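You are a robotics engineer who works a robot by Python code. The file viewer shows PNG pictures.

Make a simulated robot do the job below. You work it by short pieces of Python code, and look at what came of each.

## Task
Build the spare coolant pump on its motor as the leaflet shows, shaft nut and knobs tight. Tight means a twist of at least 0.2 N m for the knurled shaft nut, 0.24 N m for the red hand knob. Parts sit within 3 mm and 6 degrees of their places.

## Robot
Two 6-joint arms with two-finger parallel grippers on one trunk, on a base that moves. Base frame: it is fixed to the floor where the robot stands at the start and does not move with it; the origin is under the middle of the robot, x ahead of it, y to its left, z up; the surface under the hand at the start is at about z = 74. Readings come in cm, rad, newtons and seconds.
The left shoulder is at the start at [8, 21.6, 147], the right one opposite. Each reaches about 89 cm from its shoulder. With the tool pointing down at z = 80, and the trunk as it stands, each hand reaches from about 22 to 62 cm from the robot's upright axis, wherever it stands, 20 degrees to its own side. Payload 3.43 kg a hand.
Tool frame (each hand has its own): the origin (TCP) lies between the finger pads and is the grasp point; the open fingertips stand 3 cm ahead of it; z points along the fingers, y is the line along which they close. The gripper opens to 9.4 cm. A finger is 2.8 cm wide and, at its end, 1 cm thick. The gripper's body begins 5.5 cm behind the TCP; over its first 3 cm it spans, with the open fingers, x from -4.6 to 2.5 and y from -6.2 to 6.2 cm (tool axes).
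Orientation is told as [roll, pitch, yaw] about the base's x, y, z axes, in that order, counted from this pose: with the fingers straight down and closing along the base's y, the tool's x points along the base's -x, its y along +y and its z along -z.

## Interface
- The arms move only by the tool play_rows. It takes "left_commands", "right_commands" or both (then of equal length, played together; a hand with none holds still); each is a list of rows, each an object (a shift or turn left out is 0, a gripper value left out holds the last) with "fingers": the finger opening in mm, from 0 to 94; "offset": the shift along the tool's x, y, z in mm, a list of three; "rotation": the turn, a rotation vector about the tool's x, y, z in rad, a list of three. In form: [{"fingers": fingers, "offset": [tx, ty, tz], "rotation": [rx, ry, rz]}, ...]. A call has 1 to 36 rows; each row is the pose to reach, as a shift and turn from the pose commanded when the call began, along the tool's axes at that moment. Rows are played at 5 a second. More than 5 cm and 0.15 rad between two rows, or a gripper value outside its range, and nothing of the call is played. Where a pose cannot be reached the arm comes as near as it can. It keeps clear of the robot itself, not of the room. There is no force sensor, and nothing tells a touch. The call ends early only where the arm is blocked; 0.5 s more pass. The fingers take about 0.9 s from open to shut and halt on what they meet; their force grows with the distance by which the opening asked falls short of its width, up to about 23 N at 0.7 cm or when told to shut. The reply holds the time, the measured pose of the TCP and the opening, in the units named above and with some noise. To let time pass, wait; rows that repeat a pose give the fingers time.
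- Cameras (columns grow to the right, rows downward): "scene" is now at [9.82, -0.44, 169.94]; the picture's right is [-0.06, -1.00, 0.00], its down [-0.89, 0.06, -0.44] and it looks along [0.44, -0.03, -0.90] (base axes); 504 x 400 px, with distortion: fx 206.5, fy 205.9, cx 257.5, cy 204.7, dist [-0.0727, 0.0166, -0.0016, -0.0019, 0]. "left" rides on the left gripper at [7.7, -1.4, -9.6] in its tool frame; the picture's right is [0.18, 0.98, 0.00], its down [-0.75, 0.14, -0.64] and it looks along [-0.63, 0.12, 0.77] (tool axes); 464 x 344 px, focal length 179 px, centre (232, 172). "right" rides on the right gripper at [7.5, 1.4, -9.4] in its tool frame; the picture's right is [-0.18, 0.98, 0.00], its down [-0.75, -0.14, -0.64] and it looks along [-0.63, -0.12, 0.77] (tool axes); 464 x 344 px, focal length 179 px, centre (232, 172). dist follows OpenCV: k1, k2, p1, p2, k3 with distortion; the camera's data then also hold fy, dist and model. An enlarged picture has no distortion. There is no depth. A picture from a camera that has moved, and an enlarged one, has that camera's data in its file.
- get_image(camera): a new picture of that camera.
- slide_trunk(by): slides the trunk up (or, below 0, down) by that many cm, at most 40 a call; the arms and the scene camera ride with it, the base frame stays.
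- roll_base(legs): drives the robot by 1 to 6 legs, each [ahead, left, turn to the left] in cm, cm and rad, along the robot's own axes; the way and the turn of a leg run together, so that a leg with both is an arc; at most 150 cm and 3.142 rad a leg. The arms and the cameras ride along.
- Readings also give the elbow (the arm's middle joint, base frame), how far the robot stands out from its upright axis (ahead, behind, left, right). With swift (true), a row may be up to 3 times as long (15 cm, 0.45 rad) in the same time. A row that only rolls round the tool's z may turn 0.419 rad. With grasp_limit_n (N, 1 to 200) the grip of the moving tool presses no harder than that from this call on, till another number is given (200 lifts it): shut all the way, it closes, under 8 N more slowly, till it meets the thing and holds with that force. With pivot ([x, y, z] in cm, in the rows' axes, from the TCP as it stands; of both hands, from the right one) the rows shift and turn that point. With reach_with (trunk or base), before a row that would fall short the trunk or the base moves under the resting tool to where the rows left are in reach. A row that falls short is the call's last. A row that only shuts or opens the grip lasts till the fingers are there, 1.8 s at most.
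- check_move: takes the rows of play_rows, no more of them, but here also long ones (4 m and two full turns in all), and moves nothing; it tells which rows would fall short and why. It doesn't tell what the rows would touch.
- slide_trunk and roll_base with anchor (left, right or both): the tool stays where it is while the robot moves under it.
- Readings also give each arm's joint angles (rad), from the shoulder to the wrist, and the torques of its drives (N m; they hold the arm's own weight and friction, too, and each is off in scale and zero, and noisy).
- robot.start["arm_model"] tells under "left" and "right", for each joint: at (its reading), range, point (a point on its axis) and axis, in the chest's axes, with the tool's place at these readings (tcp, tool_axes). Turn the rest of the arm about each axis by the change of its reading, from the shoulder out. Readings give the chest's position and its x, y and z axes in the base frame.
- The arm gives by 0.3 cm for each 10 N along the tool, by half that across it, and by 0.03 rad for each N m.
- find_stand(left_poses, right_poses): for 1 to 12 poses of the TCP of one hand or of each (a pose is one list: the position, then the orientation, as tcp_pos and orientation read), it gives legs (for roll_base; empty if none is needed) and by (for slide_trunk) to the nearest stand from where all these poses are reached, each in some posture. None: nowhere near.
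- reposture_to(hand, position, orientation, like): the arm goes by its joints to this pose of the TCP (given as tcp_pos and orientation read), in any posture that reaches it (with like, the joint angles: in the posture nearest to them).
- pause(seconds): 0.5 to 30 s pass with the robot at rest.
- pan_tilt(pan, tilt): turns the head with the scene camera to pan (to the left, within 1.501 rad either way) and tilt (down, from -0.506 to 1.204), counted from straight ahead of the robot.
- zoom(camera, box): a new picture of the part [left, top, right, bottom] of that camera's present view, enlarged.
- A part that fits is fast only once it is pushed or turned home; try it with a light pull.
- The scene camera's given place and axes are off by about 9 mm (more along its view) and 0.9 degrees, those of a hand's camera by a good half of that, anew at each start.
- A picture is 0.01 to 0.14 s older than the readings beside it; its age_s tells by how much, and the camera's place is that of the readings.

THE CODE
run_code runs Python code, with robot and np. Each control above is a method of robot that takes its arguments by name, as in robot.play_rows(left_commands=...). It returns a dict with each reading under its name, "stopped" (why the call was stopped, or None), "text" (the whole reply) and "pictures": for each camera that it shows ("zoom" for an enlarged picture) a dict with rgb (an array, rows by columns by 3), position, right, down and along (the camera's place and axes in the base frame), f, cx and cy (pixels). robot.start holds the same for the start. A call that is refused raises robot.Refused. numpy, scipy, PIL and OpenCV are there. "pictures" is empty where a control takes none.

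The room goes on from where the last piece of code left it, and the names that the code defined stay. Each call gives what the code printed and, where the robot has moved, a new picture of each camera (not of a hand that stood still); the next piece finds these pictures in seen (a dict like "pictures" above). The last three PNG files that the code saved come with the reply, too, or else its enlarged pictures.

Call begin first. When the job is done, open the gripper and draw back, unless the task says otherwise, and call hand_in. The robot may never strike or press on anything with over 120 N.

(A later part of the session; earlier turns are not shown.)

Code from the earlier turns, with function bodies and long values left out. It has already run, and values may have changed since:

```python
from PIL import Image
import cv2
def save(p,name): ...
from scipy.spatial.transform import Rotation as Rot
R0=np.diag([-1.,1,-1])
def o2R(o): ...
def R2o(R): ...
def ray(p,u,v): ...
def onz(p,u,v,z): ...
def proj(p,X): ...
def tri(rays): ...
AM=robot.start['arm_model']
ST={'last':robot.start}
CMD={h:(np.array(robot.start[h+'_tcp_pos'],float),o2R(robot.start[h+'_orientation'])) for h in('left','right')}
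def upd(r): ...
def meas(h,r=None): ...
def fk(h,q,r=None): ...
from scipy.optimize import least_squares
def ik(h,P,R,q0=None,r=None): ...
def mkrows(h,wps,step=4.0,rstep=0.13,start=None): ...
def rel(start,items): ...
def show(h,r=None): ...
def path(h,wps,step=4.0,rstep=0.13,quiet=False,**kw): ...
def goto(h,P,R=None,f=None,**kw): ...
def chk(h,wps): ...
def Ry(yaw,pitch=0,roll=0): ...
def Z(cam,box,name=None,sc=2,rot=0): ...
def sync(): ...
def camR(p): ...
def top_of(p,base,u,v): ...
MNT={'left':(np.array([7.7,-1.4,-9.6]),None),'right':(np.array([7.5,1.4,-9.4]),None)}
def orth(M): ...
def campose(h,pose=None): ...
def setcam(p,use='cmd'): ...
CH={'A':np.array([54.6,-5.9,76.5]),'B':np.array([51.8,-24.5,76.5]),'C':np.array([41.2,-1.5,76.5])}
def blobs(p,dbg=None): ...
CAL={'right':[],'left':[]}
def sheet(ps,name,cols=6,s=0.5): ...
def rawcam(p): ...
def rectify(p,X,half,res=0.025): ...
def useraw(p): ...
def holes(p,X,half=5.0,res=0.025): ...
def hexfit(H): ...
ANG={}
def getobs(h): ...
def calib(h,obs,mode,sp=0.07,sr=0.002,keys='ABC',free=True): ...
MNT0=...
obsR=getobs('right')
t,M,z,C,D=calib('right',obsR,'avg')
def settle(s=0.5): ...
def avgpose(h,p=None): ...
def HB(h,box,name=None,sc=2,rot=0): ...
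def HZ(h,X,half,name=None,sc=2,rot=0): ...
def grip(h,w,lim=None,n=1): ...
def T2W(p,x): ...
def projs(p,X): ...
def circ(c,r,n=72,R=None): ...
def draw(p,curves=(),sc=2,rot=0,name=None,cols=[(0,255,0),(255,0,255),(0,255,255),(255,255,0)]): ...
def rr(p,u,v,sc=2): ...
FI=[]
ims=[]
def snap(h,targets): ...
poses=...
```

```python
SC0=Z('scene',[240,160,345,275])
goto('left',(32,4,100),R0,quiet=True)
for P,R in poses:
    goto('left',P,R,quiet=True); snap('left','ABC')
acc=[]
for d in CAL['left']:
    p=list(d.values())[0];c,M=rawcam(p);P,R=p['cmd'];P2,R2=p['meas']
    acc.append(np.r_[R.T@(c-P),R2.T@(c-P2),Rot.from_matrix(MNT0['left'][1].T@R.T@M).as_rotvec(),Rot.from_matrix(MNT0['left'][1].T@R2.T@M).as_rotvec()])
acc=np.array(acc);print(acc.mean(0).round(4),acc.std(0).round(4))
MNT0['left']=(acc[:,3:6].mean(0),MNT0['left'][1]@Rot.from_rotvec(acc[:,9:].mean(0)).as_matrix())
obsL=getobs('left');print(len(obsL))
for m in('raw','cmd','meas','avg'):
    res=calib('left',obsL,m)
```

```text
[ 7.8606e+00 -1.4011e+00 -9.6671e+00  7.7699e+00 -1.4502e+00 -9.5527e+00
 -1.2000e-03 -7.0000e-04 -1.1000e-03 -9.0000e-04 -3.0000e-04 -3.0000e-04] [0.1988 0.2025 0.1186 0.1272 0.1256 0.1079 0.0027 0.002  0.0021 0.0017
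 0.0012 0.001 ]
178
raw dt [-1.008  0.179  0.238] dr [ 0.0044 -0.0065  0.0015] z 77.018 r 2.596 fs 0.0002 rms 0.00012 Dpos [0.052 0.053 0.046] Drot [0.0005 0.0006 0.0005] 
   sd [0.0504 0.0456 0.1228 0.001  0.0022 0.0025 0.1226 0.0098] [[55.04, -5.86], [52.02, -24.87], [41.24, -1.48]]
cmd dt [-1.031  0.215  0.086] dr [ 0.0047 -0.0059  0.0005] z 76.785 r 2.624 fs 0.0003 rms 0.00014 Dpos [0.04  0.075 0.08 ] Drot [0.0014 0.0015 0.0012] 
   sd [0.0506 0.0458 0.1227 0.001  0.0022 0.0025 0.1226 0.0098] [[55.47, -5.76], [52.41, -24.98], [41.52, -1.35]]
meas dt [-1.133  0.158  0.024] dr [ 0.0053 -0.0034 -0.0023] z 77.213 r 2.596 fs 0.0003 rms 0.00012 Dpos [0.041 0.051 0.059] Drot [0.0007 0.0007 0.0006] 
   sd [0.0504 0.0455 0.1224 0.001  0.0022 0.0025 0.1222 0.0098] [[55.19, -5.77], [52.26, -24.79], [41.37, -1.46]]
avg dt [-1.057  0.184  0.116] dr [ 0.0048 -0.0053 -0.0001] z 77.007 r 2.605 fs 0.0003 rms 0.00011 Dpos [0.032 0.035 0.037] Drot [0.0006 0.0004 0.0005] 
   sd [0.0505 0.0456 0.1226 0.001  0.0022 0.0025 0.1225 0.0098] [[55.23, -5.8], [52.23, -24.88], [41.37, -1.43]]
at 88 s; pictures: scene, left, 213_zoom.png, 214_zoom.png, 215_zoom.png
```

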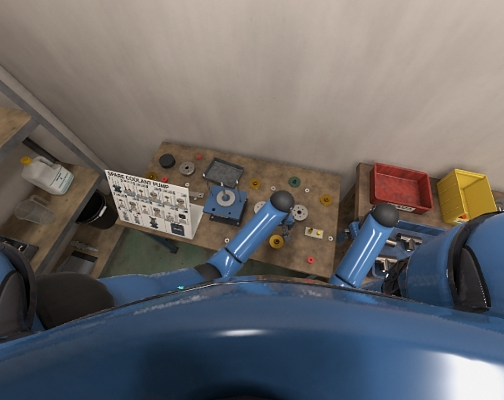

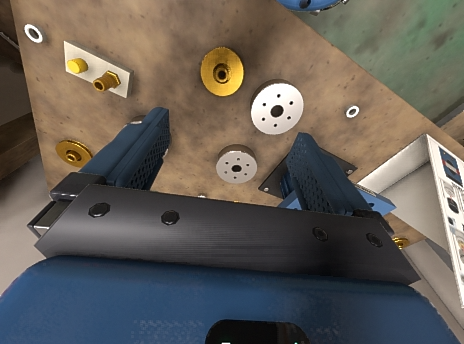

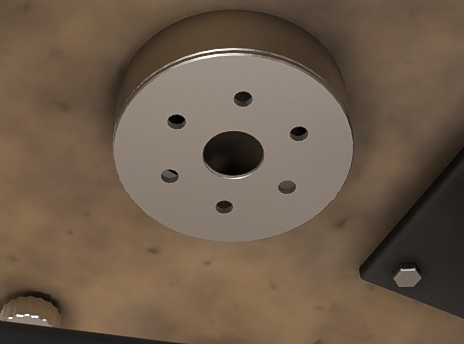

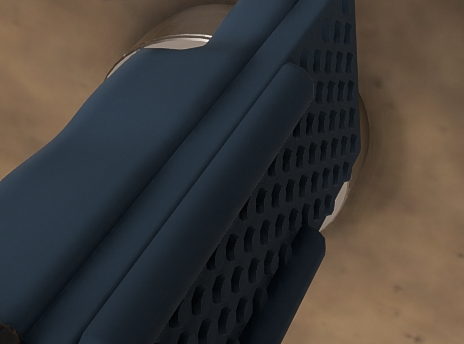

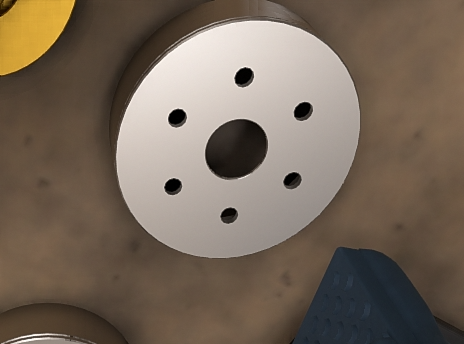

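```python
for h in('left','right'):
    print(h)
    A=[];b=[]
    for d in CAL[h]:
        p=list(d.values())[0];c,M=rawcam(p);P,R=p['cmd'];P2,R2=p['meas'];t0,M0=MNT0[h];Pr=c-M@M0.T@t0
        print((P2-P).round(2),(Pr-P).round(2),Rot.from_matrix(R2@R.T).as_rotvec().round(4),Rot.from_matrix(M@M0.T@R.T).as_rotvec().round(4))
        A.append(np.c_[R2,np.eye(3)]);b.append(c-P2)
    print(np.linalg.lstsq(np.vstack(A),np.hstack(b),rcond=None)[0].round(2))
print(ST['last']['text'])
```

```text
left
[-0.07 -0.15 -0.12] [-0.15 -0.14 -0.21] [-0.0004  0.0022  0.003 ] [-0.0011  0.0035  0.002 ]
[-0.07 -0.14  0.36] [-0.13 -0.29  0.18] [-0.006  0.005 -0.001] [-0.0054  0.0018 -0.0021]
[-0.12  0.05 -0.05] [-0.09  0.14  0.05] [0.0008 0.0042 0.002 ] [-0.0005  0.0025  0.0021]
[-0.22  0.04  0.07] [-0.32  0.26  0.12] [-0.001   0.0003  0.    ] [-0.0009  0.001  -0.0012]
[-0.22  0.13  0.21] [-0.38  0.05  0.11] [ 0.0006  0.0013 -0.002 ] [ 0.0016  0.0029 -0.0015]
[-0.18  0.07  0.04] [-0.36  0.15  0.1 ] [-0.0021 -0.0022  0.002 ] [-0.0042 -0.001   0.0024]
[-0.14  0.08  0.18] [-0.21  0.06  0.12] [-0.002 -0.004  0.002] [-0.003  -0.0052  0.0013]
[-0.07  0.17  0.14] [-0.28  0.1   0.2 ] [-0.0007 -0.0007  0.002 ] [-0.0014 -0.0021  0.0015]
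[-0.11  0.21  0.19] [-0.24 -0.01  0.09] [-0.0001  0.001  -0.    ] [-0.002   0.0018 -0.0022]
[-0.13 -0.01  0.06] [-0.36 -0.22  0.08] [-0.0027 -0.003  -0.001 ] [-0.0026 -0.0038 -0.0013]
[-0.05  0.03  0.19] [-0.15 -0.05  0.28] [ 0.0008 -0.0006  0.002 ] [0.0014 0.0004 0.0021]
[-0.17  0.15  0.17] [-0.39  0.18  0.08] [-0.0009 -0.001  -0.0007] [-0.0007 -0.0032  0.001 ]
[-0.13  0.07  0.2 ] [-0.22 -0.07  0.19] [-0.0031 -0.003  -0.0002] [-0.0036 -0.0008  0.0016]
[-0.24  0.07  0.06] [-0.25 -0.05  0.21] [-0.001  0.002 -0.001] [-0.0006  0.0014  0.001 ]
[-0.16 -0.12  0.04] [-0.2   0.1   0.02] [-0.002 -0.003 -0.001] [-0.0028 -0.0002 -0.0009]
[-0.19  0.18  0.24] [-0.19  0.19  0.28] [-0.    -0.007 -0.   ] [ 0.0022 -0.0052 -0.0005]
[ 7.66 -1.43 -9.71 -0.17 -0.04 -0.16]
right
[-0.12  0.04  0.04] [-0.06  0.07  0.06] [-0.001  0.002  0.   ] [-0.001  -0.0015  0.0002]
[-0.01  0.03  0.04] [-0.04 -0.08 -0.02] [ 0.002  0.002 -0.002] [-0.0013  0.      0.0002]
[ 0.06  0.06 -0.11] [-0.07  0.08 -0.1 ] [ 0.0022 -0.0063  0.002 ] [ 0.0038 -0.0046 -0.0003]
[-0.03  0.09  0.02] [0.   0.06 0.04] [-0.002   0.0001  0.002 ] [-0.0024 -0.0016 -0.0027]
[ 0.06 -0.09  0.19] [-0.1  -0.01  0.07] [-0.0032  0.0026  0.003 ] [-0.002   0.0032 -0.0008]
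[-0.04 -0.07  0.11] [0.13 0.07 0.04] [-0.0013 -0.0039 -0.003 ] [ 0.0005 -0.0047  0.0009]
[-0.12  0.05 -0.06] [ 0.05  0.03 -0.01] [-0.004  0.    -0.001] [-0.0037 -0.0018  0.0019]
[ 0.03 -0.03 -0.07] [-0.04  0.03  0.03] [-0.0001 -0.0042 -0.002 ] [ 0.0022 -0.0018 -0.0007]
[ 0.12 -0.01  0.04] [ 0.03  0.03 -0.03] [ 0.0029  0.0012 -0.002 ] [0.0023 0.0005 0.0005]
[ 0.08 -0.12 -0.12] [-0.16  0.05 -0.05] [ 0.004  -0.0029  0.    ] [ 0.0023 -0.0052  0.0008]
[ 0.01  0.02 -0.07] [ 0.04 -0.01 -0.1 ] [ 0.0031 -0.0026 -0.    ] [ 0.0005 -0.0038 -0.0032]
[-0.07  0.06  0.06] [0.03 0.01 0.05] [-0.0028 -0.      0.0022] [-0.0032 -0.0023 -0.0002]
[ 0.01 -0.04  0.12] [0.07 0.02 0.14] [ 0.0015 -0.0016 -0.0018] [ 0.0021 -0.001  -0.0021]
[ 0.03 -0.08  0.07] [-0.15 -0.08  0.21] [-0.    -0.001 -0.005] [-0.0005 -0.0031 -0.0026]
[-0.13  0.08  0.06] [-0.08  0.01 -0.08] [-0.0059  0.0025  0.    ] [-0.003   0.0026 -0.0022]
[ 7.44  1.36 -9.46 -0.06  0.05 -0.03]
time: 87.9
left_tcp_pos: [37.81, -9.82, 98.24]
left_orientation: [0.0, -0.007, 0.0]
left_gripper_width: 9.42
left_joint angles: [-0.813, 0.216, 0.0, 1.564, -0.003, -1.777, 0.813]
left_joint torques: [0.57, 12.91, -0.6, 6.19, -0.04, 0.0, 0.0]
left_elbow: [15.87, 13.4, 115.7]
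right_tcp_pos: [29.82, -37.92, 102.19]
right_orientation: [0.001, 0.002, 0.004]
right_gripper_width: 9.34
right_joint angles: [0.644, -0.199, 0.0, 2.154, 0.0, -1.955, -0.646]
right_joint torques: [-0.21, 5.18, -0.96, 6.41, -0.03, 0.11, -0.14]
right_elbow: [5.25, -19.49, 114.32]
trunk travel left (down, up): [-83.6, 0.4]
robot x, y, heading: [-0.06, -0.03, 0.004]
stands out: [43.1, 33.2, 31.4, 44.2]
chest position: [-0.02, 0.03, 150.37]
chest axes: [[1.0, 0.0, -0.0002], [0.0, 1.0, 0.0003], [0.0002, -0.0003, 1.0]]
head pan, tilt: [-0.065, 1.112]
at 88 s; pictures: none, as the robot has not moved
```

```python
OFF={'left':np.array([-0.18,0.03,0.12]),'right':np.array([-0.01,0.0,0.02])}
for h in('left','right'):
    CMD[h]=(CMD[h][0]+OFF[h],CMD[h][1])
    for d in CAL[h]:
        for p in d.values(): p['cmd']=(p['cmd'][0]+OFF[h],p['cmd'][1])
MNT0['left']=(np.array([7.72,-1.42,-9.58]),MNT0['left'][1])
for m in('raw','cmd','meas','avg'): res=calib('left',obsL,m)
MNT['left']=(res[0],res[1]);print(MNT['left'][0])
res=calib('right',obsR,'avg');MNT['right']=(res[0],res[1]);print(MNT['right'][0])
goto('left',(30,10,98),R0,quiet=True)
goto('left',(30,24,92),Ry(0,0.75))
p=HB('left',[0,0,464,344],'a.png',rot=2)
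```

```text
raw dt [-1.008  0.179  0.238] dr [ 0.0044 -0.0065  0.0015] z 77.018 r 2.596 fs 0.0002 rms 0.00012 Dpos [0.052 0.053 0.046] Drot [0.0005 0.0006 0.0005] 
   sd [0.0504 0.0456 0.1228 0.001  0.0022 0.0025 0.1226 0.0098] [[55.04, -5.86], [52.02, -24.87], [41.24, -1.48]]
cmd dt [-0.981  0.185  0.113] dr [ 0.0047 -0.0059  0.0005] z 76.905 r 2.624 fs 0.0003 rms 0.00014 Dpos [0.04  0.075 0.08 ] Drot [0.0014 0.0015 0.0012] 
   sd [0.0506 0.0458 0.1227 0.001  0.0022 0.0025 0.1226 0.0098] [[55.29, -5.73], [52.23, -24.95], [41.34, -1.32]]
meas dt [-1.083  0.127  0.052] dr [ 0.0053 -0.0034 -0.0023] z 77.213 r 2.596 fs 0.0003 rms 0.00012 Dpos [0.041 0.051 0.059] Drot [0.0007 0.0007 0.0006] 
   sd [0.0504 0.0455 0.1224 0.001  0.0022 0.0025 0.1222 0.0098] [[55.19, -5.77], [52.26, -24.79], [41.37, -1.46]]
avg dt [-1.024  0.164  0.134] dr [ 0.0048 -0.0053 -0.0001] z 77.047 r 2.605 fs 0.0003 rms 0.00011 Dpos [0.032 0.035 0.037] Drot [0.0006 0.0004 0.0005] 
   sd [0.0505 0.0456 0.1226 0.001  0.0022 0.0025 0.1225 0.0098] [[55.17, -5.79], [52.17, -24.87], [41.31, -1.42]]
[ 6.69580972 -1.25621417 -9.44591375]
avg dt [ 1.005  0.437 -1.031] dr [ 0.0033 -0.0037 -0.0013] z 76.988 r 2.599 fs 0.0001 rms 0.00012 Dpos [0.029 0.024 0.025] Drot [0.0007 0.0007 0.0009] 
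   sd [0.0526 0.0444 0.1397 0.0009 0.0022 0.0027 0.1432 0.0103] [[55.2, -5.74], [52.22, -24.79], [41.36, -1.4]]
[  8.48510333   1.8571777  -10.47128725]
!! off 8.8 0.438 None
time: 90.8
left_tcp_pos: [30.0, 15.82, 95.24]
left_orientation: [-0.004, 0.312, 0.0]
left_gripper_width: 9.42
left_joint angles: [-0.199, -0.188, 0.0, 1.899, 0.072, -2.012, 0.222]
left_joint torques: [0.13, 4.43, -0.64, 6.28, -0.08, -0.28, 0.04]
left_elbow: [5.05, 22.09, 114.01]
left hand out of reach, approached as far as the arm can: row 3 (row 3: joint 5 at its end (1 is at the shoulder); short by 1.3 cm and 0.07 rad)
right_tcp_pos: [29.8, -37.88, 102.21]
right_orientation: [0.001, 0.0, 0.004]
right_gripper_width: 9.34
right_joint angles: [0.644, -0.199, 0.0, 2.154, 0.0, -1.955, -0.646]
rig
left t 90.8 pos [30.0, 15.82, 95.24] ori [-0.004, 0.312, 0.0] w 9.42 q [-0.199, -0.188, 0.0, 1.899, 0.072, -2.012, 0.222] tq [0.13, 4.43, -0.64, 6.28, -0.08, -0.28, 0.04] stop None
at 91 s; pictures: scene, left, a.png
```

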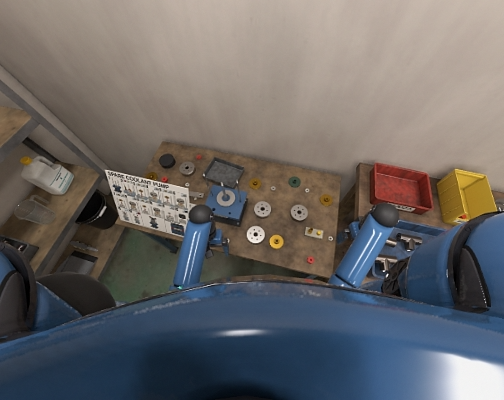

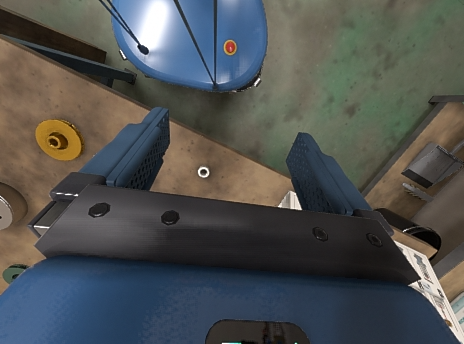

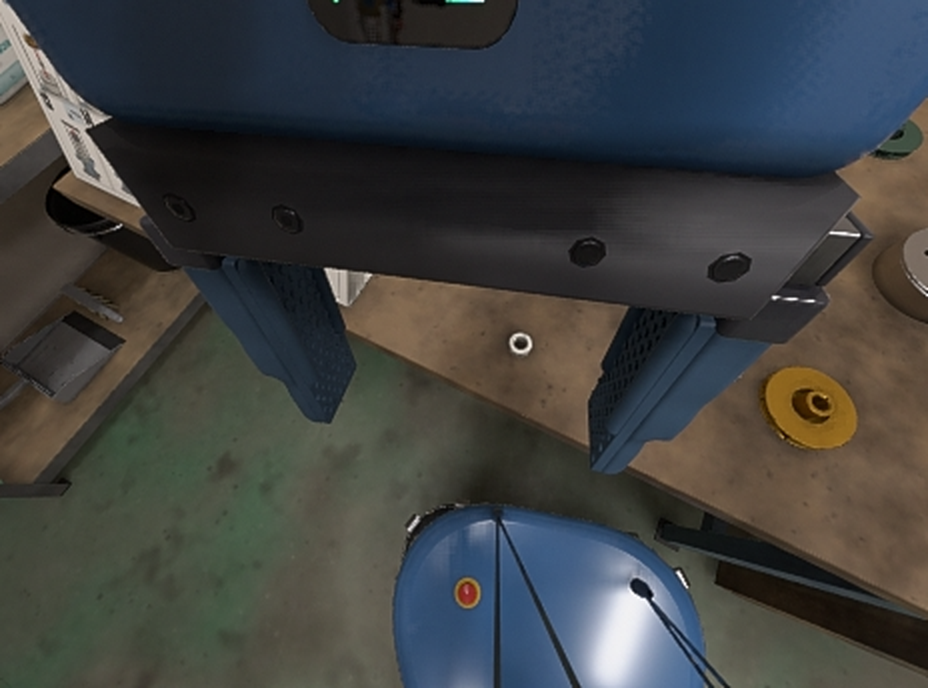

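```python
def ikcheck(h,items,marg=0.02):
    q=np.array(ST['last'][h+'_joint angles']);rg=np.array(AM[h]['range']);idx=[0,1,3,4,5,6]
    n=len(items)
    for i,(row,pk,Rk) in enumerate(items):
        if n>8 and i%2 and i<n-1: continue
        q,e=ik(h,pk,Rk,q0=q)
        m=np.minimum(q-rg[:,0],rg[:,1]-q)[idx]
        if e>0.05 or m.min()<marg or q[3]<0.15: return False,(i,pk.round(1),q,e)
    return True,q
BIAS={'left':[],'right':[]}
def path(h,wps,step=4.0,rstep=0.13,quiet=False,check=True,**kw):
    items=mkrows(h,wps,step,rstep)
    if check:
        ok,info=ikcheck(h,items)
        if not ok: raise RuntimeError('unreachable %s'%(info,))
    while items:
        ch,items=items[:36],items[36:]
        r=upd(robot.play_rows(**{h+'_commands':rel(CMD[h],ch)},**kw))
        CMD[h]=(ch[-1][1],ch[-1][2])
        p,R=meas(h)
        e=np.linalg.norm(p-CMD[h][0]);er=np.linalg.norm(Rot.from_matrix(R.T@CMD[h][1]).as_rotvec())
        BIAS[h].append(np.r_[p-CMD[h][0],Rot.from_matrix(R@CMD[h][1].T).as_rotvec()])
        bad=r['stopped'] or 'out of reach' in r['text'] or 'blocked' in r['text']
        if bad or e>0.6 or er>0.05:
            print('!! off',round(e,2),round(er,3),r['stopped']);print(r['text'][:900])
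            if bad:
                CMD[h]=(p,R);BIAS[h]=[];show(h);raise RuntimeError('stopped')
    if not quiet: show(h)
    return r
def fixbias(h,n=None):
    B=np.array(BIAS[h][-n:] if n else BIAS[h]);b=B.mean(0);print('bias',h,len(B),b.round(4),B.std(0).round(3))
    CMD[h]=(CMD[h][0]+b[:3],Rot.from_rotvec(b[3:]).as_matrix()@CMD[h][1]);BIAS[h]=[]
CMD['left']=meas('left')
goto('left',(32,16,95),Ry(0,0.1),check=False)
goto('left',(36,14,96),Ry(0))
goto('left',(36,12,96),Ry(-2.7),rstep=0.14)
p1=HB('left',[0,0,464,344],'a.png',rot=2)
goto('left',(36,12,96),Ry(-2.7,-0.3))
p2=HB('left',[0,0,464,344],'b.png',rot=2)
print(np.array(BIAS['left']).round(3))
```

```text
left t 91.7 pos [32.09, 15.96, 95.23] ori [0.006, 0.094, 0.004] w 9.42 q [-0.218, -0.25, 0.0, 1.974, 0.016, -1.82, 0.223] tq [0.53, 3.47, -0.76, 6.19, -0.05, -0.06, 0.02] stop None
left t 92.5 pos [35.99, 13.96, 96.15] ori [0.0, 0.002, 0.002] w 9.42 q [-0.265, -0.182, 0.0, 1.95, 0.0, -1.766, 0.267] tq [0.88, 5.48, -0.69, 6.02, 0.01, 0.05, -0.01] stop None
left t 96.9 pos [36.02, 12.07, 96.15] ori [-0.003, 0.0, -2.703] w 9.42 q [-0.332, -0.164, 0.0, 1.934, -0.002, -1.77, -2.372] tq [0.69, 5.26, -0.66, 6.69, -0.07, 0.03, -0.01] stop None
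left t 97.9 pos [36.11, 12.0, 96.19] ori [-0.001, -0.298, -2.698] w 9.42 q [-0.206, -0.04, 0.0, 1.782, 0.195, -1.976, -2.436] tq [0.86, 7.83, -0.73, 5.92, 0.19, -0.34, -0.02] stop None
[[ 0.09  -0.04   0.23   0.006 -0.006  0.003]
 [-0.01  -0.04   0.15  -0.     0.002  0.002]
 [ 0.02   0.07   0.15   0.003  0.001 -0.003]
 [ 0.11   0.     0.19   0.002 -0.001  0.002]]
at 98 s; pictures: scene, left, a.png, b.png
```

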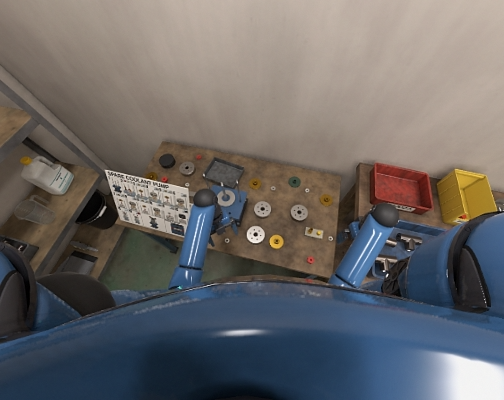

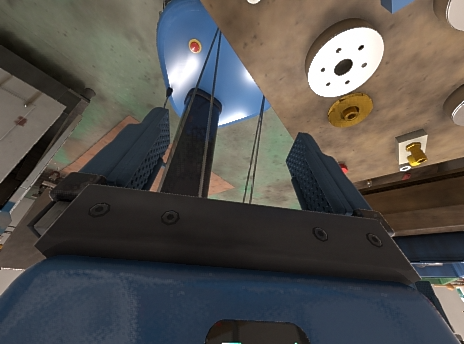

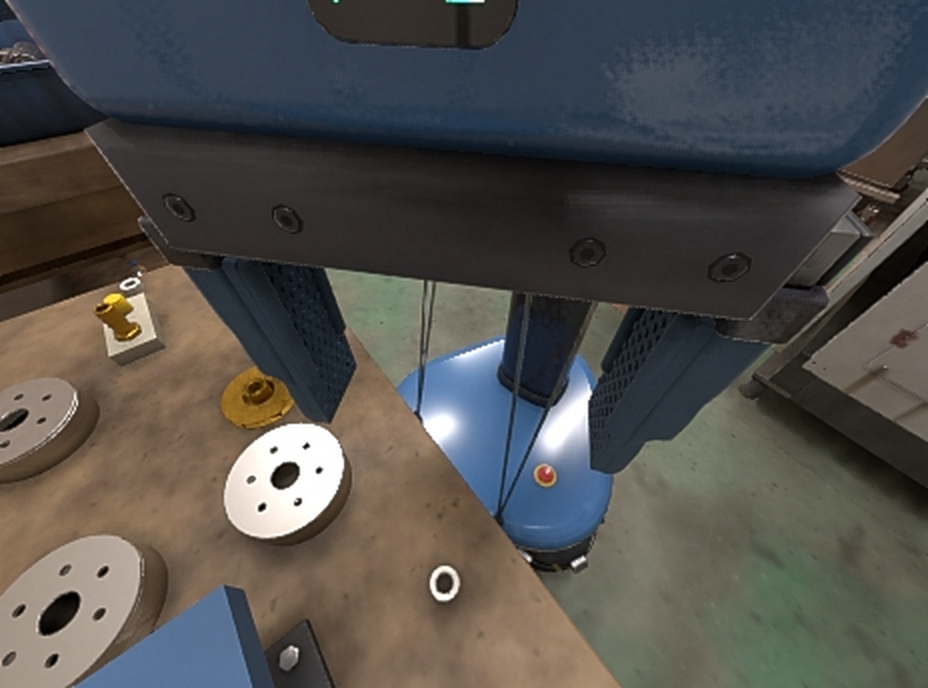

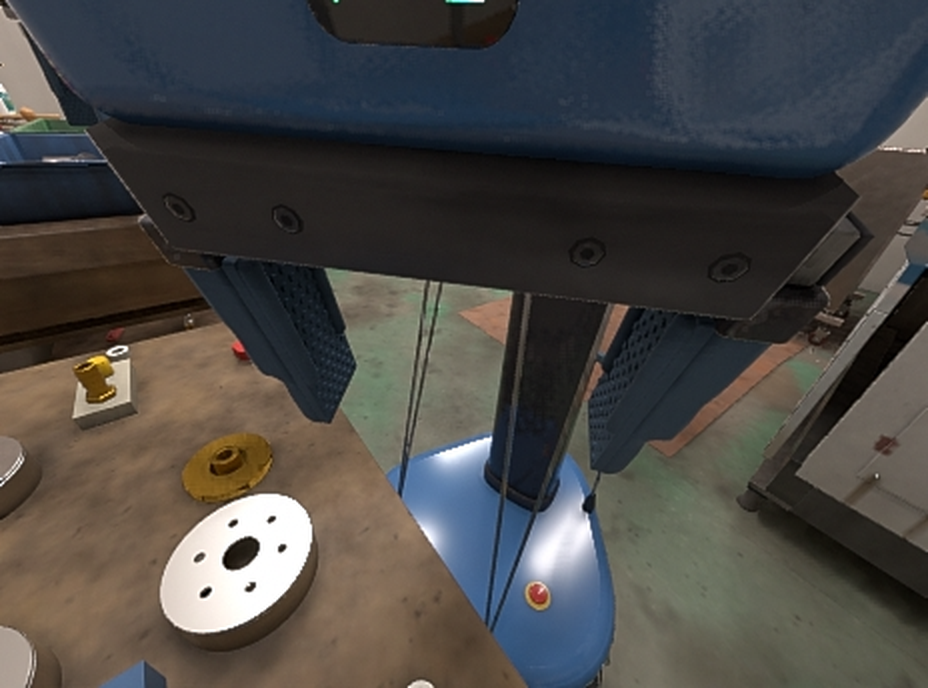

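```python
p['avg']=p['meas'];setcam(p,'avg');p0=p
print('stay foot front',tri([rr(p0,*[927-498,687-514]),rr(p1,927-502,687-513)]))
def r2(p,u,v,sc=2): return rr(p,464*sc-1-u,344*sc-1-v,sc)
print('stay foot right',tri([r2(p0,642,588),r2(p1,421,410)]))
print('estop',tri([r2(p0,468,592),r2(p1,545,474),r2(p2,538,595)]))
def plane(p,a,b):
    o,d1=r2(p,*a);o,d2=r2(p,*b);n=np.cross(d1,d2);return n/np.linalg.norm(n),o
def lineat(pl,zs):
    for z in zs:
        A=np.array([n[:2] for n,o in pl]);b=np.array([n@o-n[2]*z for n,o in pl]);print(z,np.linalg.lstsq(A,b,rcond=None)[0].round(1))
for a in[((498,514),(497,686)),((498,514),(578,686))]:
  for b in [((502,513),(527,295)),((502,513),(590,305))]:
    print(a,b);lineat([plane(p0,*a),plane(p1,*b)],[30,74,100])
def oz(r,z): o,d=r;return (o+d*(z-o[2])/d[2]).round(1)
print('edge',oz(r2(p1,372,365),74),oz(r2(p1,620,686),74),oz(r2(p0,380,350),74),oz(r2(p0,926,612),74))
print('foot R',oz(r2(p0,658,520),4),oz(r2(p0,655,545),2), 'bench', oz(r2(p0,715,580),15))
for uv in[(395,600),(410,540),(460,507),(540,507),(620,528),(680,575),(705,660)]: print(oz(r2(p0,*uv),22),end=' ')
zt=Z('scene',[90,120,360,330],'a.png')
```

```text
stay foot front (array([22.91306534, 11.40679459, 36.75755629]), [0.23, 0.23])
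stay foot right (array([ 16.96974946, -11.57195601,  40.93460724]), [0.147, 0.147])
estop (array([ 8.54362917, 14.50916468, 27.89379775]), [0.158, 0.177, 0.2])
((498, 514), (497, 686)) ((502, 513), (527, 295))
30 [19.3 10.4]
74 [33.3 14.1]
100 [41.6 16.4]
((498, 514), (497, 686)) ((502, 513), (590, 305))
30 [-64.7  -0.9]
74 [51.2 16.5]
100 [119.8  26.8]
((498, 514), (578, 686)) ((502, 513), (527, 295))
30 [26.7 13.8]
74 [14.   5.3]
100 [6.5 0.2]
((498, 514), (578, 686)) ((502, 513), (590, 305))
30 [23.6 11.6]
74 [24.6 12.8]
100 [25.1 13.5]
edge [28.4 -5.4 74. ] [37.4 25.5 74. ] [37.2 26.4 74. ] [ 24.  -17.7  74. ]
foot R [ 27.  -30.1   4. ] [ 21.1 -30.1   2. ] bench [ 17.4 -36.6  15. ]
[ 3.2 28.4 22. ] [14.  27.8 22. ] [22.1 18.6 22. ] [25.1  1.9 22. ] [ 24.  -14.6  22. ] [ 17.7 -26.2  22. ] [  5. -30.  22.]
at 98 s; pictures: a.png
```

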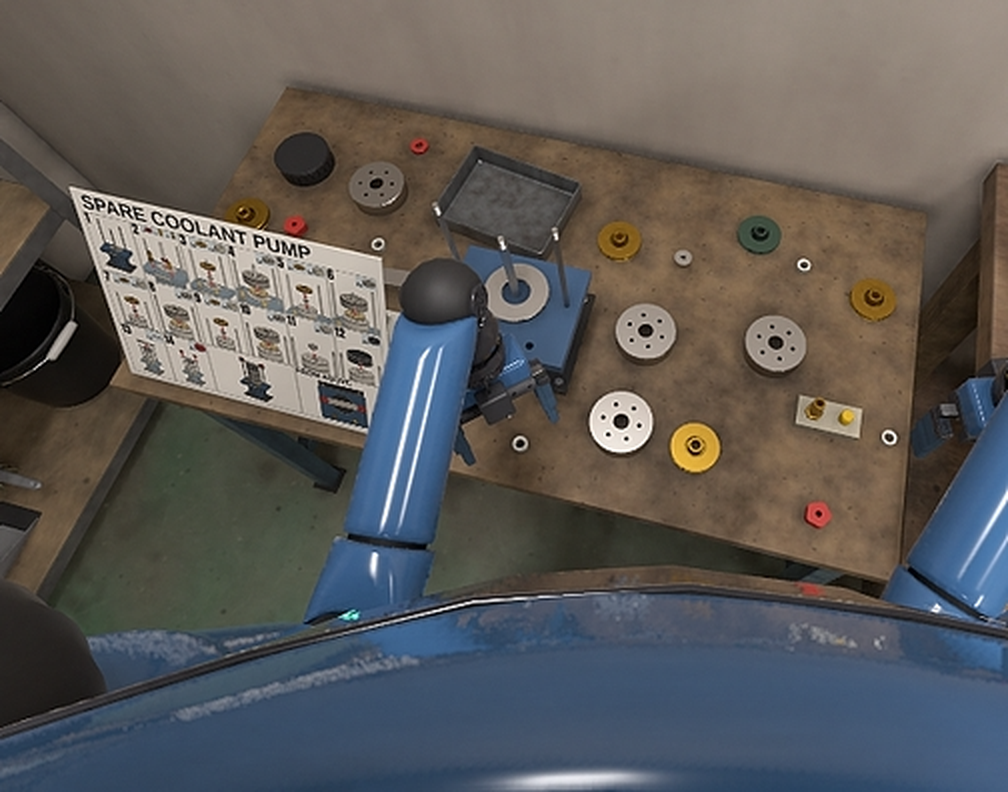

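```python
goto('left',(36,12,96),Ry(-2.7),quiet=True)
goto('left',(34,12,98),Ry(-1.57),quiet=True)
R1=Ry(-1.57,-0.85)
print(ik('left',np.array([34,4,110.]),R1))
goto('left',(34,4,110),R1)
goto('right',(34,-24,98),R0)
fixbias('left');settle()
g1=HZ('left',(32,-24,105),14)
cv=[np.array([meas('right')[0]+np.array([-x,6.2,-z]) for x,z in[(-4.6,-5.5),(2.5,-5.5),(2.5,-8.5),(-4.6,-8.5),(-4.6,-5.5)]]),np.array([campose('right')[0]]),np.array([meas('right')[0]])]
draw(g1,cv,2.5,2,'a.png');
```

```text
(array([-0.08 , -0.227,  0.   ,  2.209,  0.872, -1.78 , -1.205]), 0.0)
left t 103.0 pos [33.77, 3.99, 110.1] ori [0.012, -0.85, -1.58] w 9.42 q [-0.084, -0.232, 0.0, 2.218, 0.869, -1.777, -1.21] tq [0.7, 4.56, -0.69, 5.99, 0.77, 0.24, 0.01] stop None
right t 104.3 pos [34.09, -24.06, 98.04] ori [-0.005, 0.002, 0.002] w 9.34 q [0.091, -0.255, 0.0, 2.07, -0.003, -1.817, -0.094] tq [0.39, 3.96, -0.95, 6.8, 0.02, 0.03, -0.19] stop None
bias left 7 [-0.0029  0.0086  0.1557  0.0023 -0.0025  0.0006] [0.107 0.062 0.04  0.002 0.004 0.002]
at 105 s; pictures: scene, right, left, a.png
```

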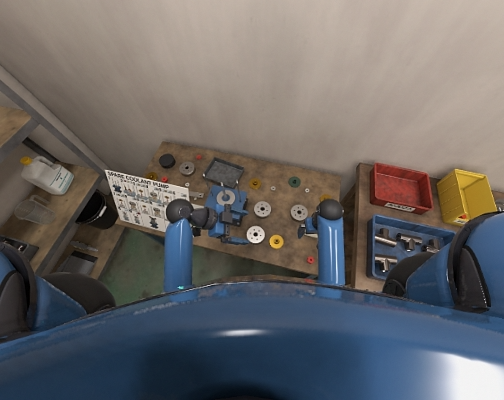

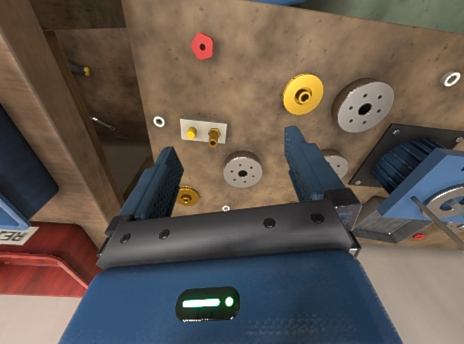

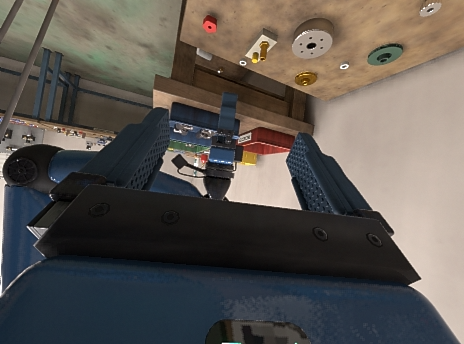

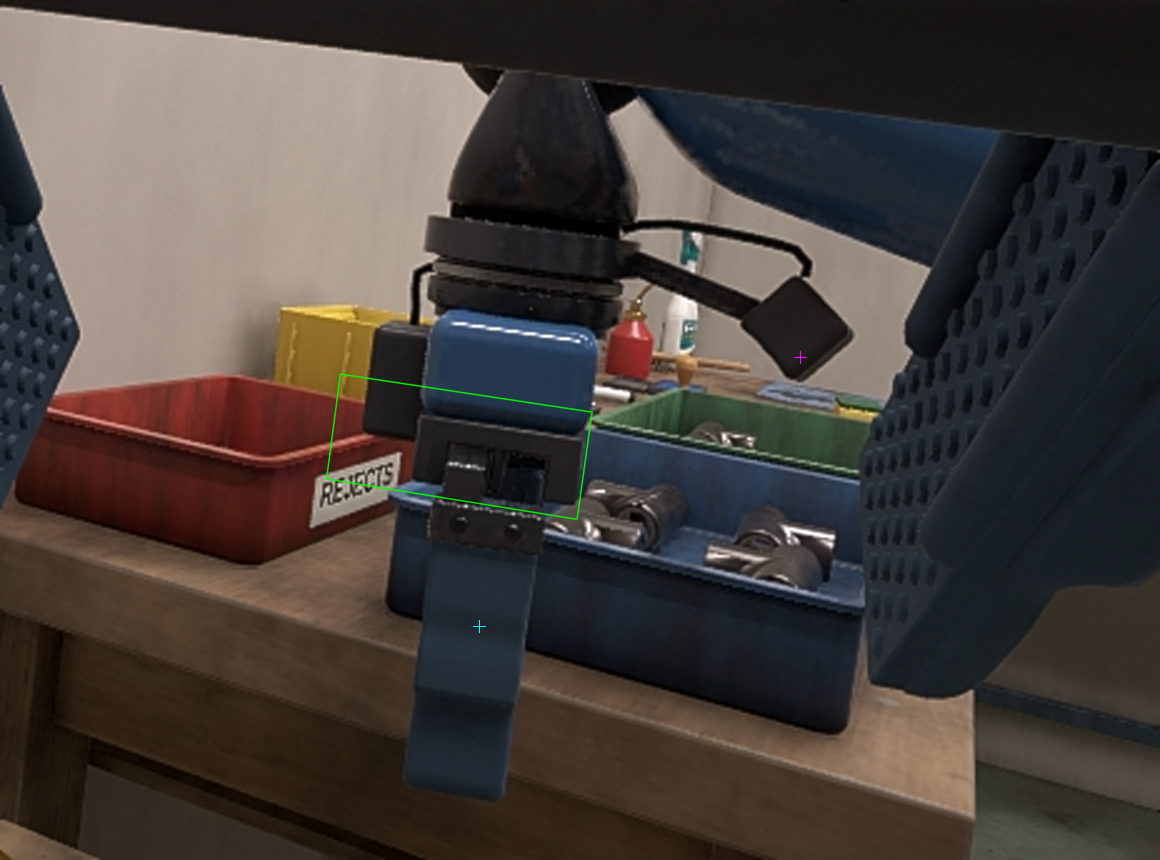

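```python
def r3(p,u,v,sc): 
    H,W=p['rgb'].shape[:2];return rr(p,W*sc-1-u,H*sc-1-v,sc)
Pr,Rr=avgpose('right')
def intool(ray_,y):
    o,d=ray_;o=Rr.T@(o-Pr);d=Rr.T@d;return (o+d*(y-o[1])/d[1]).round(2)
for n,uv,y in[('cam L',(742,322),3),('cam bottom',(797,380),3),('cam R',(852,333),3),('cam top',(798,276),3),('brk',(640,276),1.4),('brk2',(745,318),1.4),('flange',(640,258),0),('flange low',(622,322),0),('body',(598,345),4),('rail',(578,505),5.5),('railtop',(586,433),5.5),('box',(362,430),2),('boxtop',(372,328),2),('step',(415,692),6.4),('tip',(404,783),5.5),('tip2',(502,798),5.5),('carr',(543,552),6.4)]:
    print(n,intool(r3(g1,*uv,2.5),y))
goto('right',(32,-30,101),R0,quiet=True)
MV=[]
SH=np.array([56.7,11.4,86.])
def mview(h):
    settle();d={}
    for n,X,s in(('flange',SH,6),('ports',(50.8,13.8,85.6),6),('tip',(SH[0],SH[1],99),3),('rodL',(58.8,18.1,104),3),('rodR',(54.7,4.7,104),3)):
        q=HZ(h,X,s)
        if q is not None:d[n]=q
    MV.append(d);return d
goto('left',(36,12,110),Ry(-0.3,-0.5));d=mview('left')
goto('left',(44,14,110),Ry(-0.3,-0.35));d=mview('left')
sheet([np.rot90(q['rgb'],2) for d in MV for q in d.values()],'a.png',5,0.7)
```

```text
cam L [  6.56   3.   -11.34]
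cam bottom [ 8.37  3.   -9.87]
cam R [  9.73   3.   -11.47]
cam top [  7.97   3.   -12.91]
brk [  3.5    1.4  -12.24]
brk2 [  6.85   1.4  -11.39]
flange [  3.49   0.   -12.77]
flange low [  3.2    0.   -10.64]
body [  2.43   4.   -10.15]
rail [ 2.45  5.5  -5.73]
railtop [ 2.4   5.5  -7.78]
box [-4.47  2.   -6.24]
boxtop [-4.58  2.   -9.49]
step [-1.33  6.4  -0.03]
tip [-1.37  5.5   3.  ]
tip2 [1.46 5.5  2.91]
carr [ 1.66  6.4  -4.5 ]
left t 108.1 pos [36.03, 12.01, 110.01] ori [0.0, -0.506, -0.297] w 9.42 q [-0.346, -0.375, 0.0, 2.463, -0.023, -1.583, 0.044] tq [0.26, 1.48, -0.73, 6.32, -0.11, 0.59, -0.03] stop None
left t 109.7 pos [43.73, 13.9, 109.89] ori [0.002, -0.352, -0.305] w 9.42 q [-0.187, -0.063, 0.0, 2.243, 0.04, -1.829, -0.099] tq [0.86, 7.84, -0.65, 5.78, 0.06, 0.4, -0.01] stop None
at 110 s; pictures: scene, right, left, a.png
```

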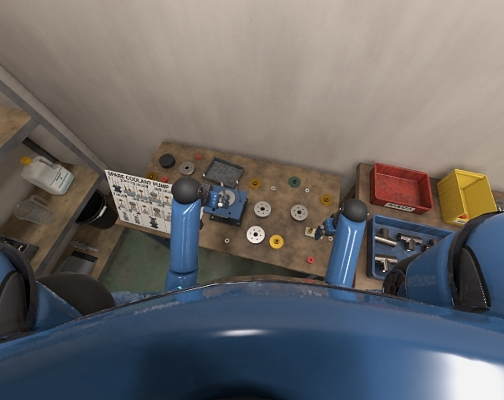

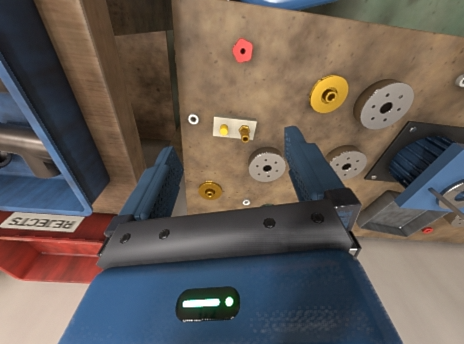

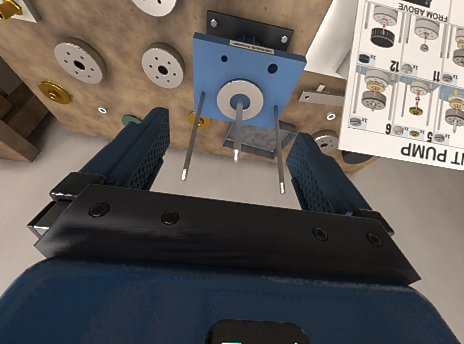

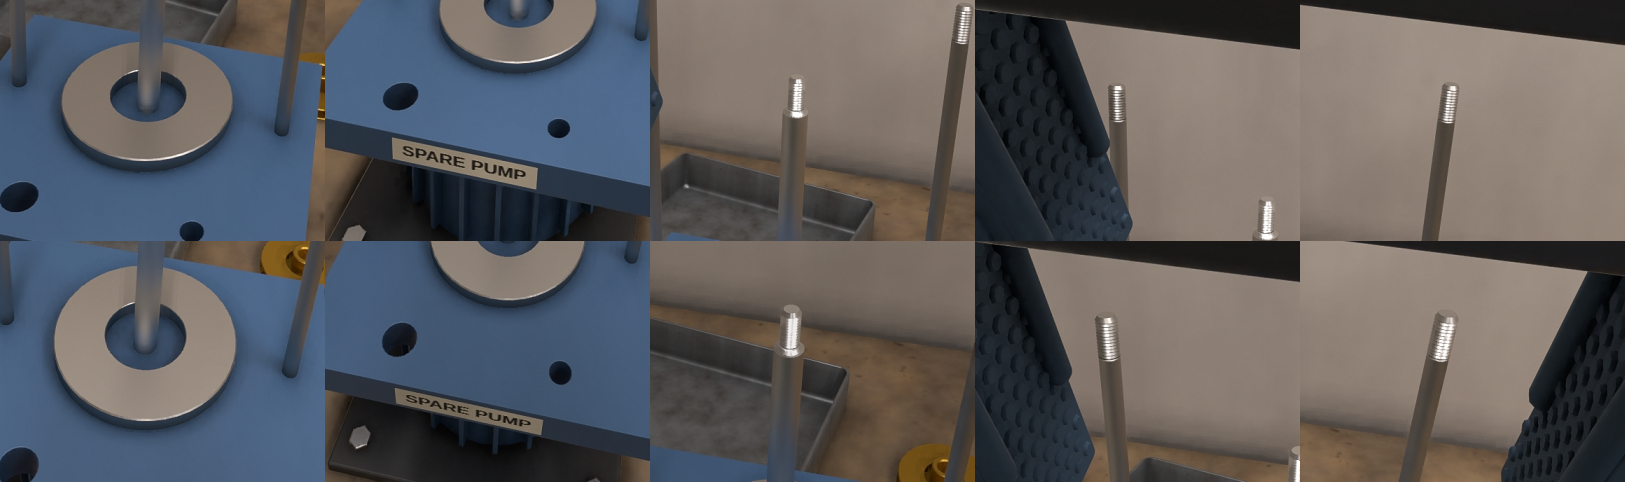

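```python
goto('left',(50,22,113),Ry(-0.9,-0.3));d=mview('left')
goto('left',(40,22,112),Ry(0.3,-0.5),quiet=True)
goto('left',(33,36,106),Ry(0.55,-0.6));settle()
pl=HB('left',[0,0,464,344],'b.png',rot=2)
goto('right',(42,-10,104),Ry(0.9,-0.3));d=mview('right')
goto('right',(56,-10,104),Ry(1.6,-0.3));d=mview('right')
sheet([np.rot90(q['rgb'],2) for d in MV[2:] for q in d.values()],'a.png',5,0.7)
```

```text
Traceback (most recent call last):
  File "code25", line 2, in <module>
    goto('left',(50,22,113),Ry(-0.9,-0.3));d=mview('left')
    ~~~~^^^^^^^^^^^^^^^^^^^^^^^^^^^^^^^^^^
  File "code4", line 70, in goto
    def goto(h,P,R=None,f=None,**kw): return path(h,[(P,R,f)],**kw)
                                             ~~~~^^^^^^^^^^^^^^^^^^
  File "code21", line 16, in path
    if not ok: raise RuntimeError('unreachable %s'%(info,))
               ^^^^^^^^^^^^^^^^^^^^^^^^^^^^^^^^^^^^^^^^^^^^
RuntimeError: unreachable (3, array([ 48.8,  20.4, 112.4]), array([ 0.088,  0.145,  0.   ,  2.088,  0.259, -2.007, -0.731]), 0.28)
at 110 s; pictures: none, as the robot has not moved
```

```python
goto('left',(49,22,112),Ry(-0.9,-0.6));d=mview('left')
goto('left',(38,22,112),Ry(0.0,-0.6),quiet=True)
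goto('left',(31,34,106),Ry(0.3,-0.6));settle()
pl=HB('left',[0,0,464,344],'b.png',rot=2)
goto('right',(42,-10,104),Ry(0.9,-0.3));d=mview('right')
goto('right',(56,-10,104),Ry(1.6,-0.3));d=mview('right')
sheet([np.rot90(q['rgb'],2) for d in MV[2:] for q in d.values()],'a.png',5,0.7)
```

```text
left t 111.7 pos [48.94, 21.88, 112.02] ori [-0.002, -0.601, -0.9] w 9.42 q [0.272, 0.077, 0.0, 2.075, 0.572, -1.845, -0.927] tq [0.07, 9.55, -0.7, 6.21, 0.37, 0.42, 0.06] stop None
!! off 7.72 0.161 None
time: 115.2
left_tcp_pos: [34.55, 27.83, 109.0]
left_orientation: [-0.003, -0.598, 0.141]
left_gripper_width: 9.42
left_joint angles: [0.305, -0.527, 0.0, 2.492, 0.098, -1.372, -0.155]
left_joint torques: [0.14, 0.0, -0.63, 7.07, -0.05, 0.56, 0.04]
left_elbow: [-6.41, 17.07, 117.58]
left hand out of reach, approached as far as the arm can: row 3 (row 3: the arm would meet the robot's body; short by 4.0 cm and 0.087 rad)
right_tcp_pos: [32.13, -29.93, 100.96]
right_orientation: [0.0, 0.001, 0.003]
right_gripper_width: 9.34
right_joint angles: [0.337, -0.258, 0.0, 2.166, 0.0, -1.909, -0.339]
right_joint torques: [-0.33, 4.27, -0.76, 6.38, -0.04, 0.08, -0.13]
right_elbow: [2.57, -19.77, 114.57]
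left joints allow a turn about the tool's z of: [2.793, -3.142]
trunk travel left (down, up): [-83.6, 0.4]
robot x, y, heading: [-0.05, -0.03, 0.004]
stands out: [38.1, 33.2, 34.2, 36.2]
chest positi
left t 115.2 pos [34.55, 27.83, 109.0] ori [-0.003, -0.598, 0.141] w 9.42 q [0.305, -0.527, 0.0, 2.492, 0.098, -1.372, -0.155] tq [0.14, 0.0, -0.63, 7.07, -0.05, 0.56, 0.04] stop None
Traceback (most recent call last):
  File "code26", line 4, in <module>
    goto('left',(31,34,106),Ry(0.3,-0.6));settle()
    ~~~~^^^^^^^^^^^^^^^^^^^^^^^^^^^^^^^^^
  File "code4", line 70, in goto
    def goto(h,P,R=None,f=None,**kw): return path(h,[(P,R,f)],**kw)
                                             ~~~~^^^^^^^^^^^^^^^^^^
  File "code21", line 28, in path
    CMD[h]=(p,R);BIAS[h]=[];show(h);raise RuntimeError('stopped')
                                    ^^^^^^^^^^^^^^^^^^^^^^^^^^^^^
RuntimeError: stopped
at 115 s; pictures: scene, left, 255_zoom.png, 256_zoom.png, 257_zoom.png
```

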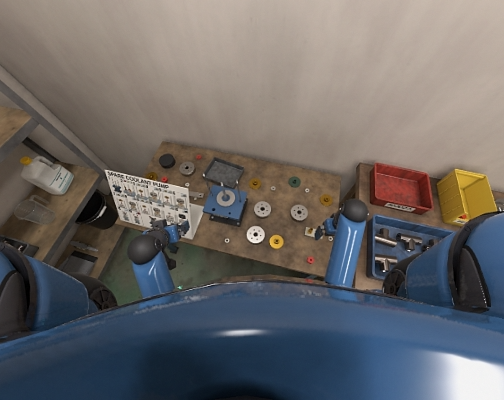

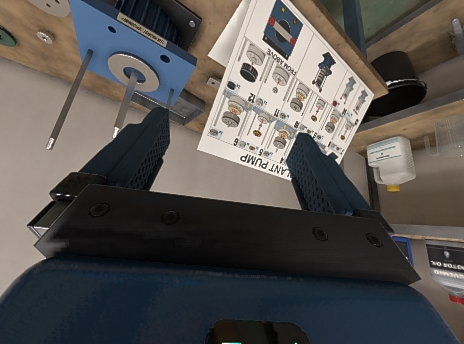

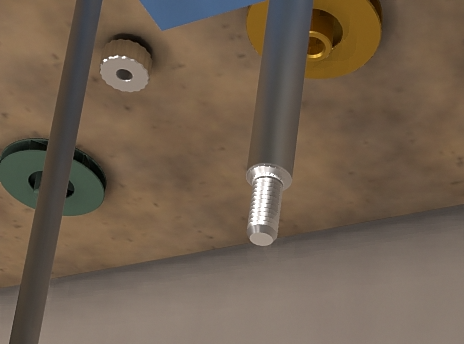

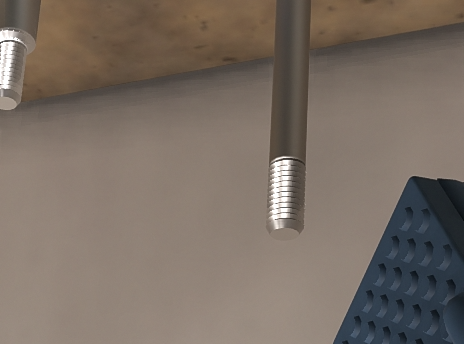

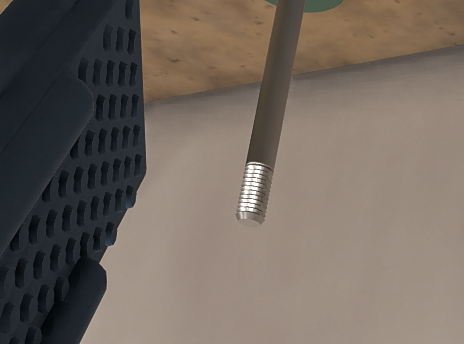

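```python
_ikcheck=ikcheck
def ikcheck(h,items,marg=0.02):
    ok,info=_ikcheck(h,items,marg)
    if not ok: return ok,info
    sub=items if len(items)<=36 else [items[int(i)] for i in np.linspace(0,len(items)-1,36)]
    t=robot.check_move(**{h+'_commands':rel(CMD[h],sub)})['text']
    if 'every row is in reach' not in t: return False,t
    return True,info
settle()
a=HB('left',[200,30,300,150]);b=HB('left',[250,0,340,100])
Image.fromarray(cv2.resize(np.ascontiguousarray(np.rot90(a['rgb'],2)),None,fx=2.3,fy=2.3,interpolation=cv2.INTER_CUBIC)).save('b.png')
Image.fromarray(cv2.resize(np.ascontiguousarray(np.rot90(b['rgb'],2)),None,fx=2.3,fy=2.3,interpolation=cv2.INTER_CUBIC)).save('c.png')
goto('right',(42,-10,104),Ry(0.9,-0.3));d=mview('right')
goto('right',(56,-10,104),Ry(1.6,-0.3));d=mview('right')
sheet([np.rot90(q['rgb'],2) for d in MV[2:] for q in d.values()],'a.png',5,0.7)
```

```text
right t 117.8 pos [42.01, -9.89, 103.98] ori [0.0, -0.301, 0.902] w 9.34 q [-0.227, -0.087, 0.0, 2.079, 0.187, -1.749, -0.62] tq [0.24, 7.24, -0.9, 6.7, 0.26, 0.49, -0.14] stop None
right t 120.1 pos [55.86, -10.13, 104.07] ori [0.001, -0.303, 1.604] w 9.34 q [-0.11, 0.384, 0.0, 1.473, 0.314, -1.822, -1.41] tq [-0.37, 15.63, -0.86, 6.77, 0.22, 0.28, -0.09] stop None
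at 121 s; pictures: scene, right, b.png, c.png, a.png
```

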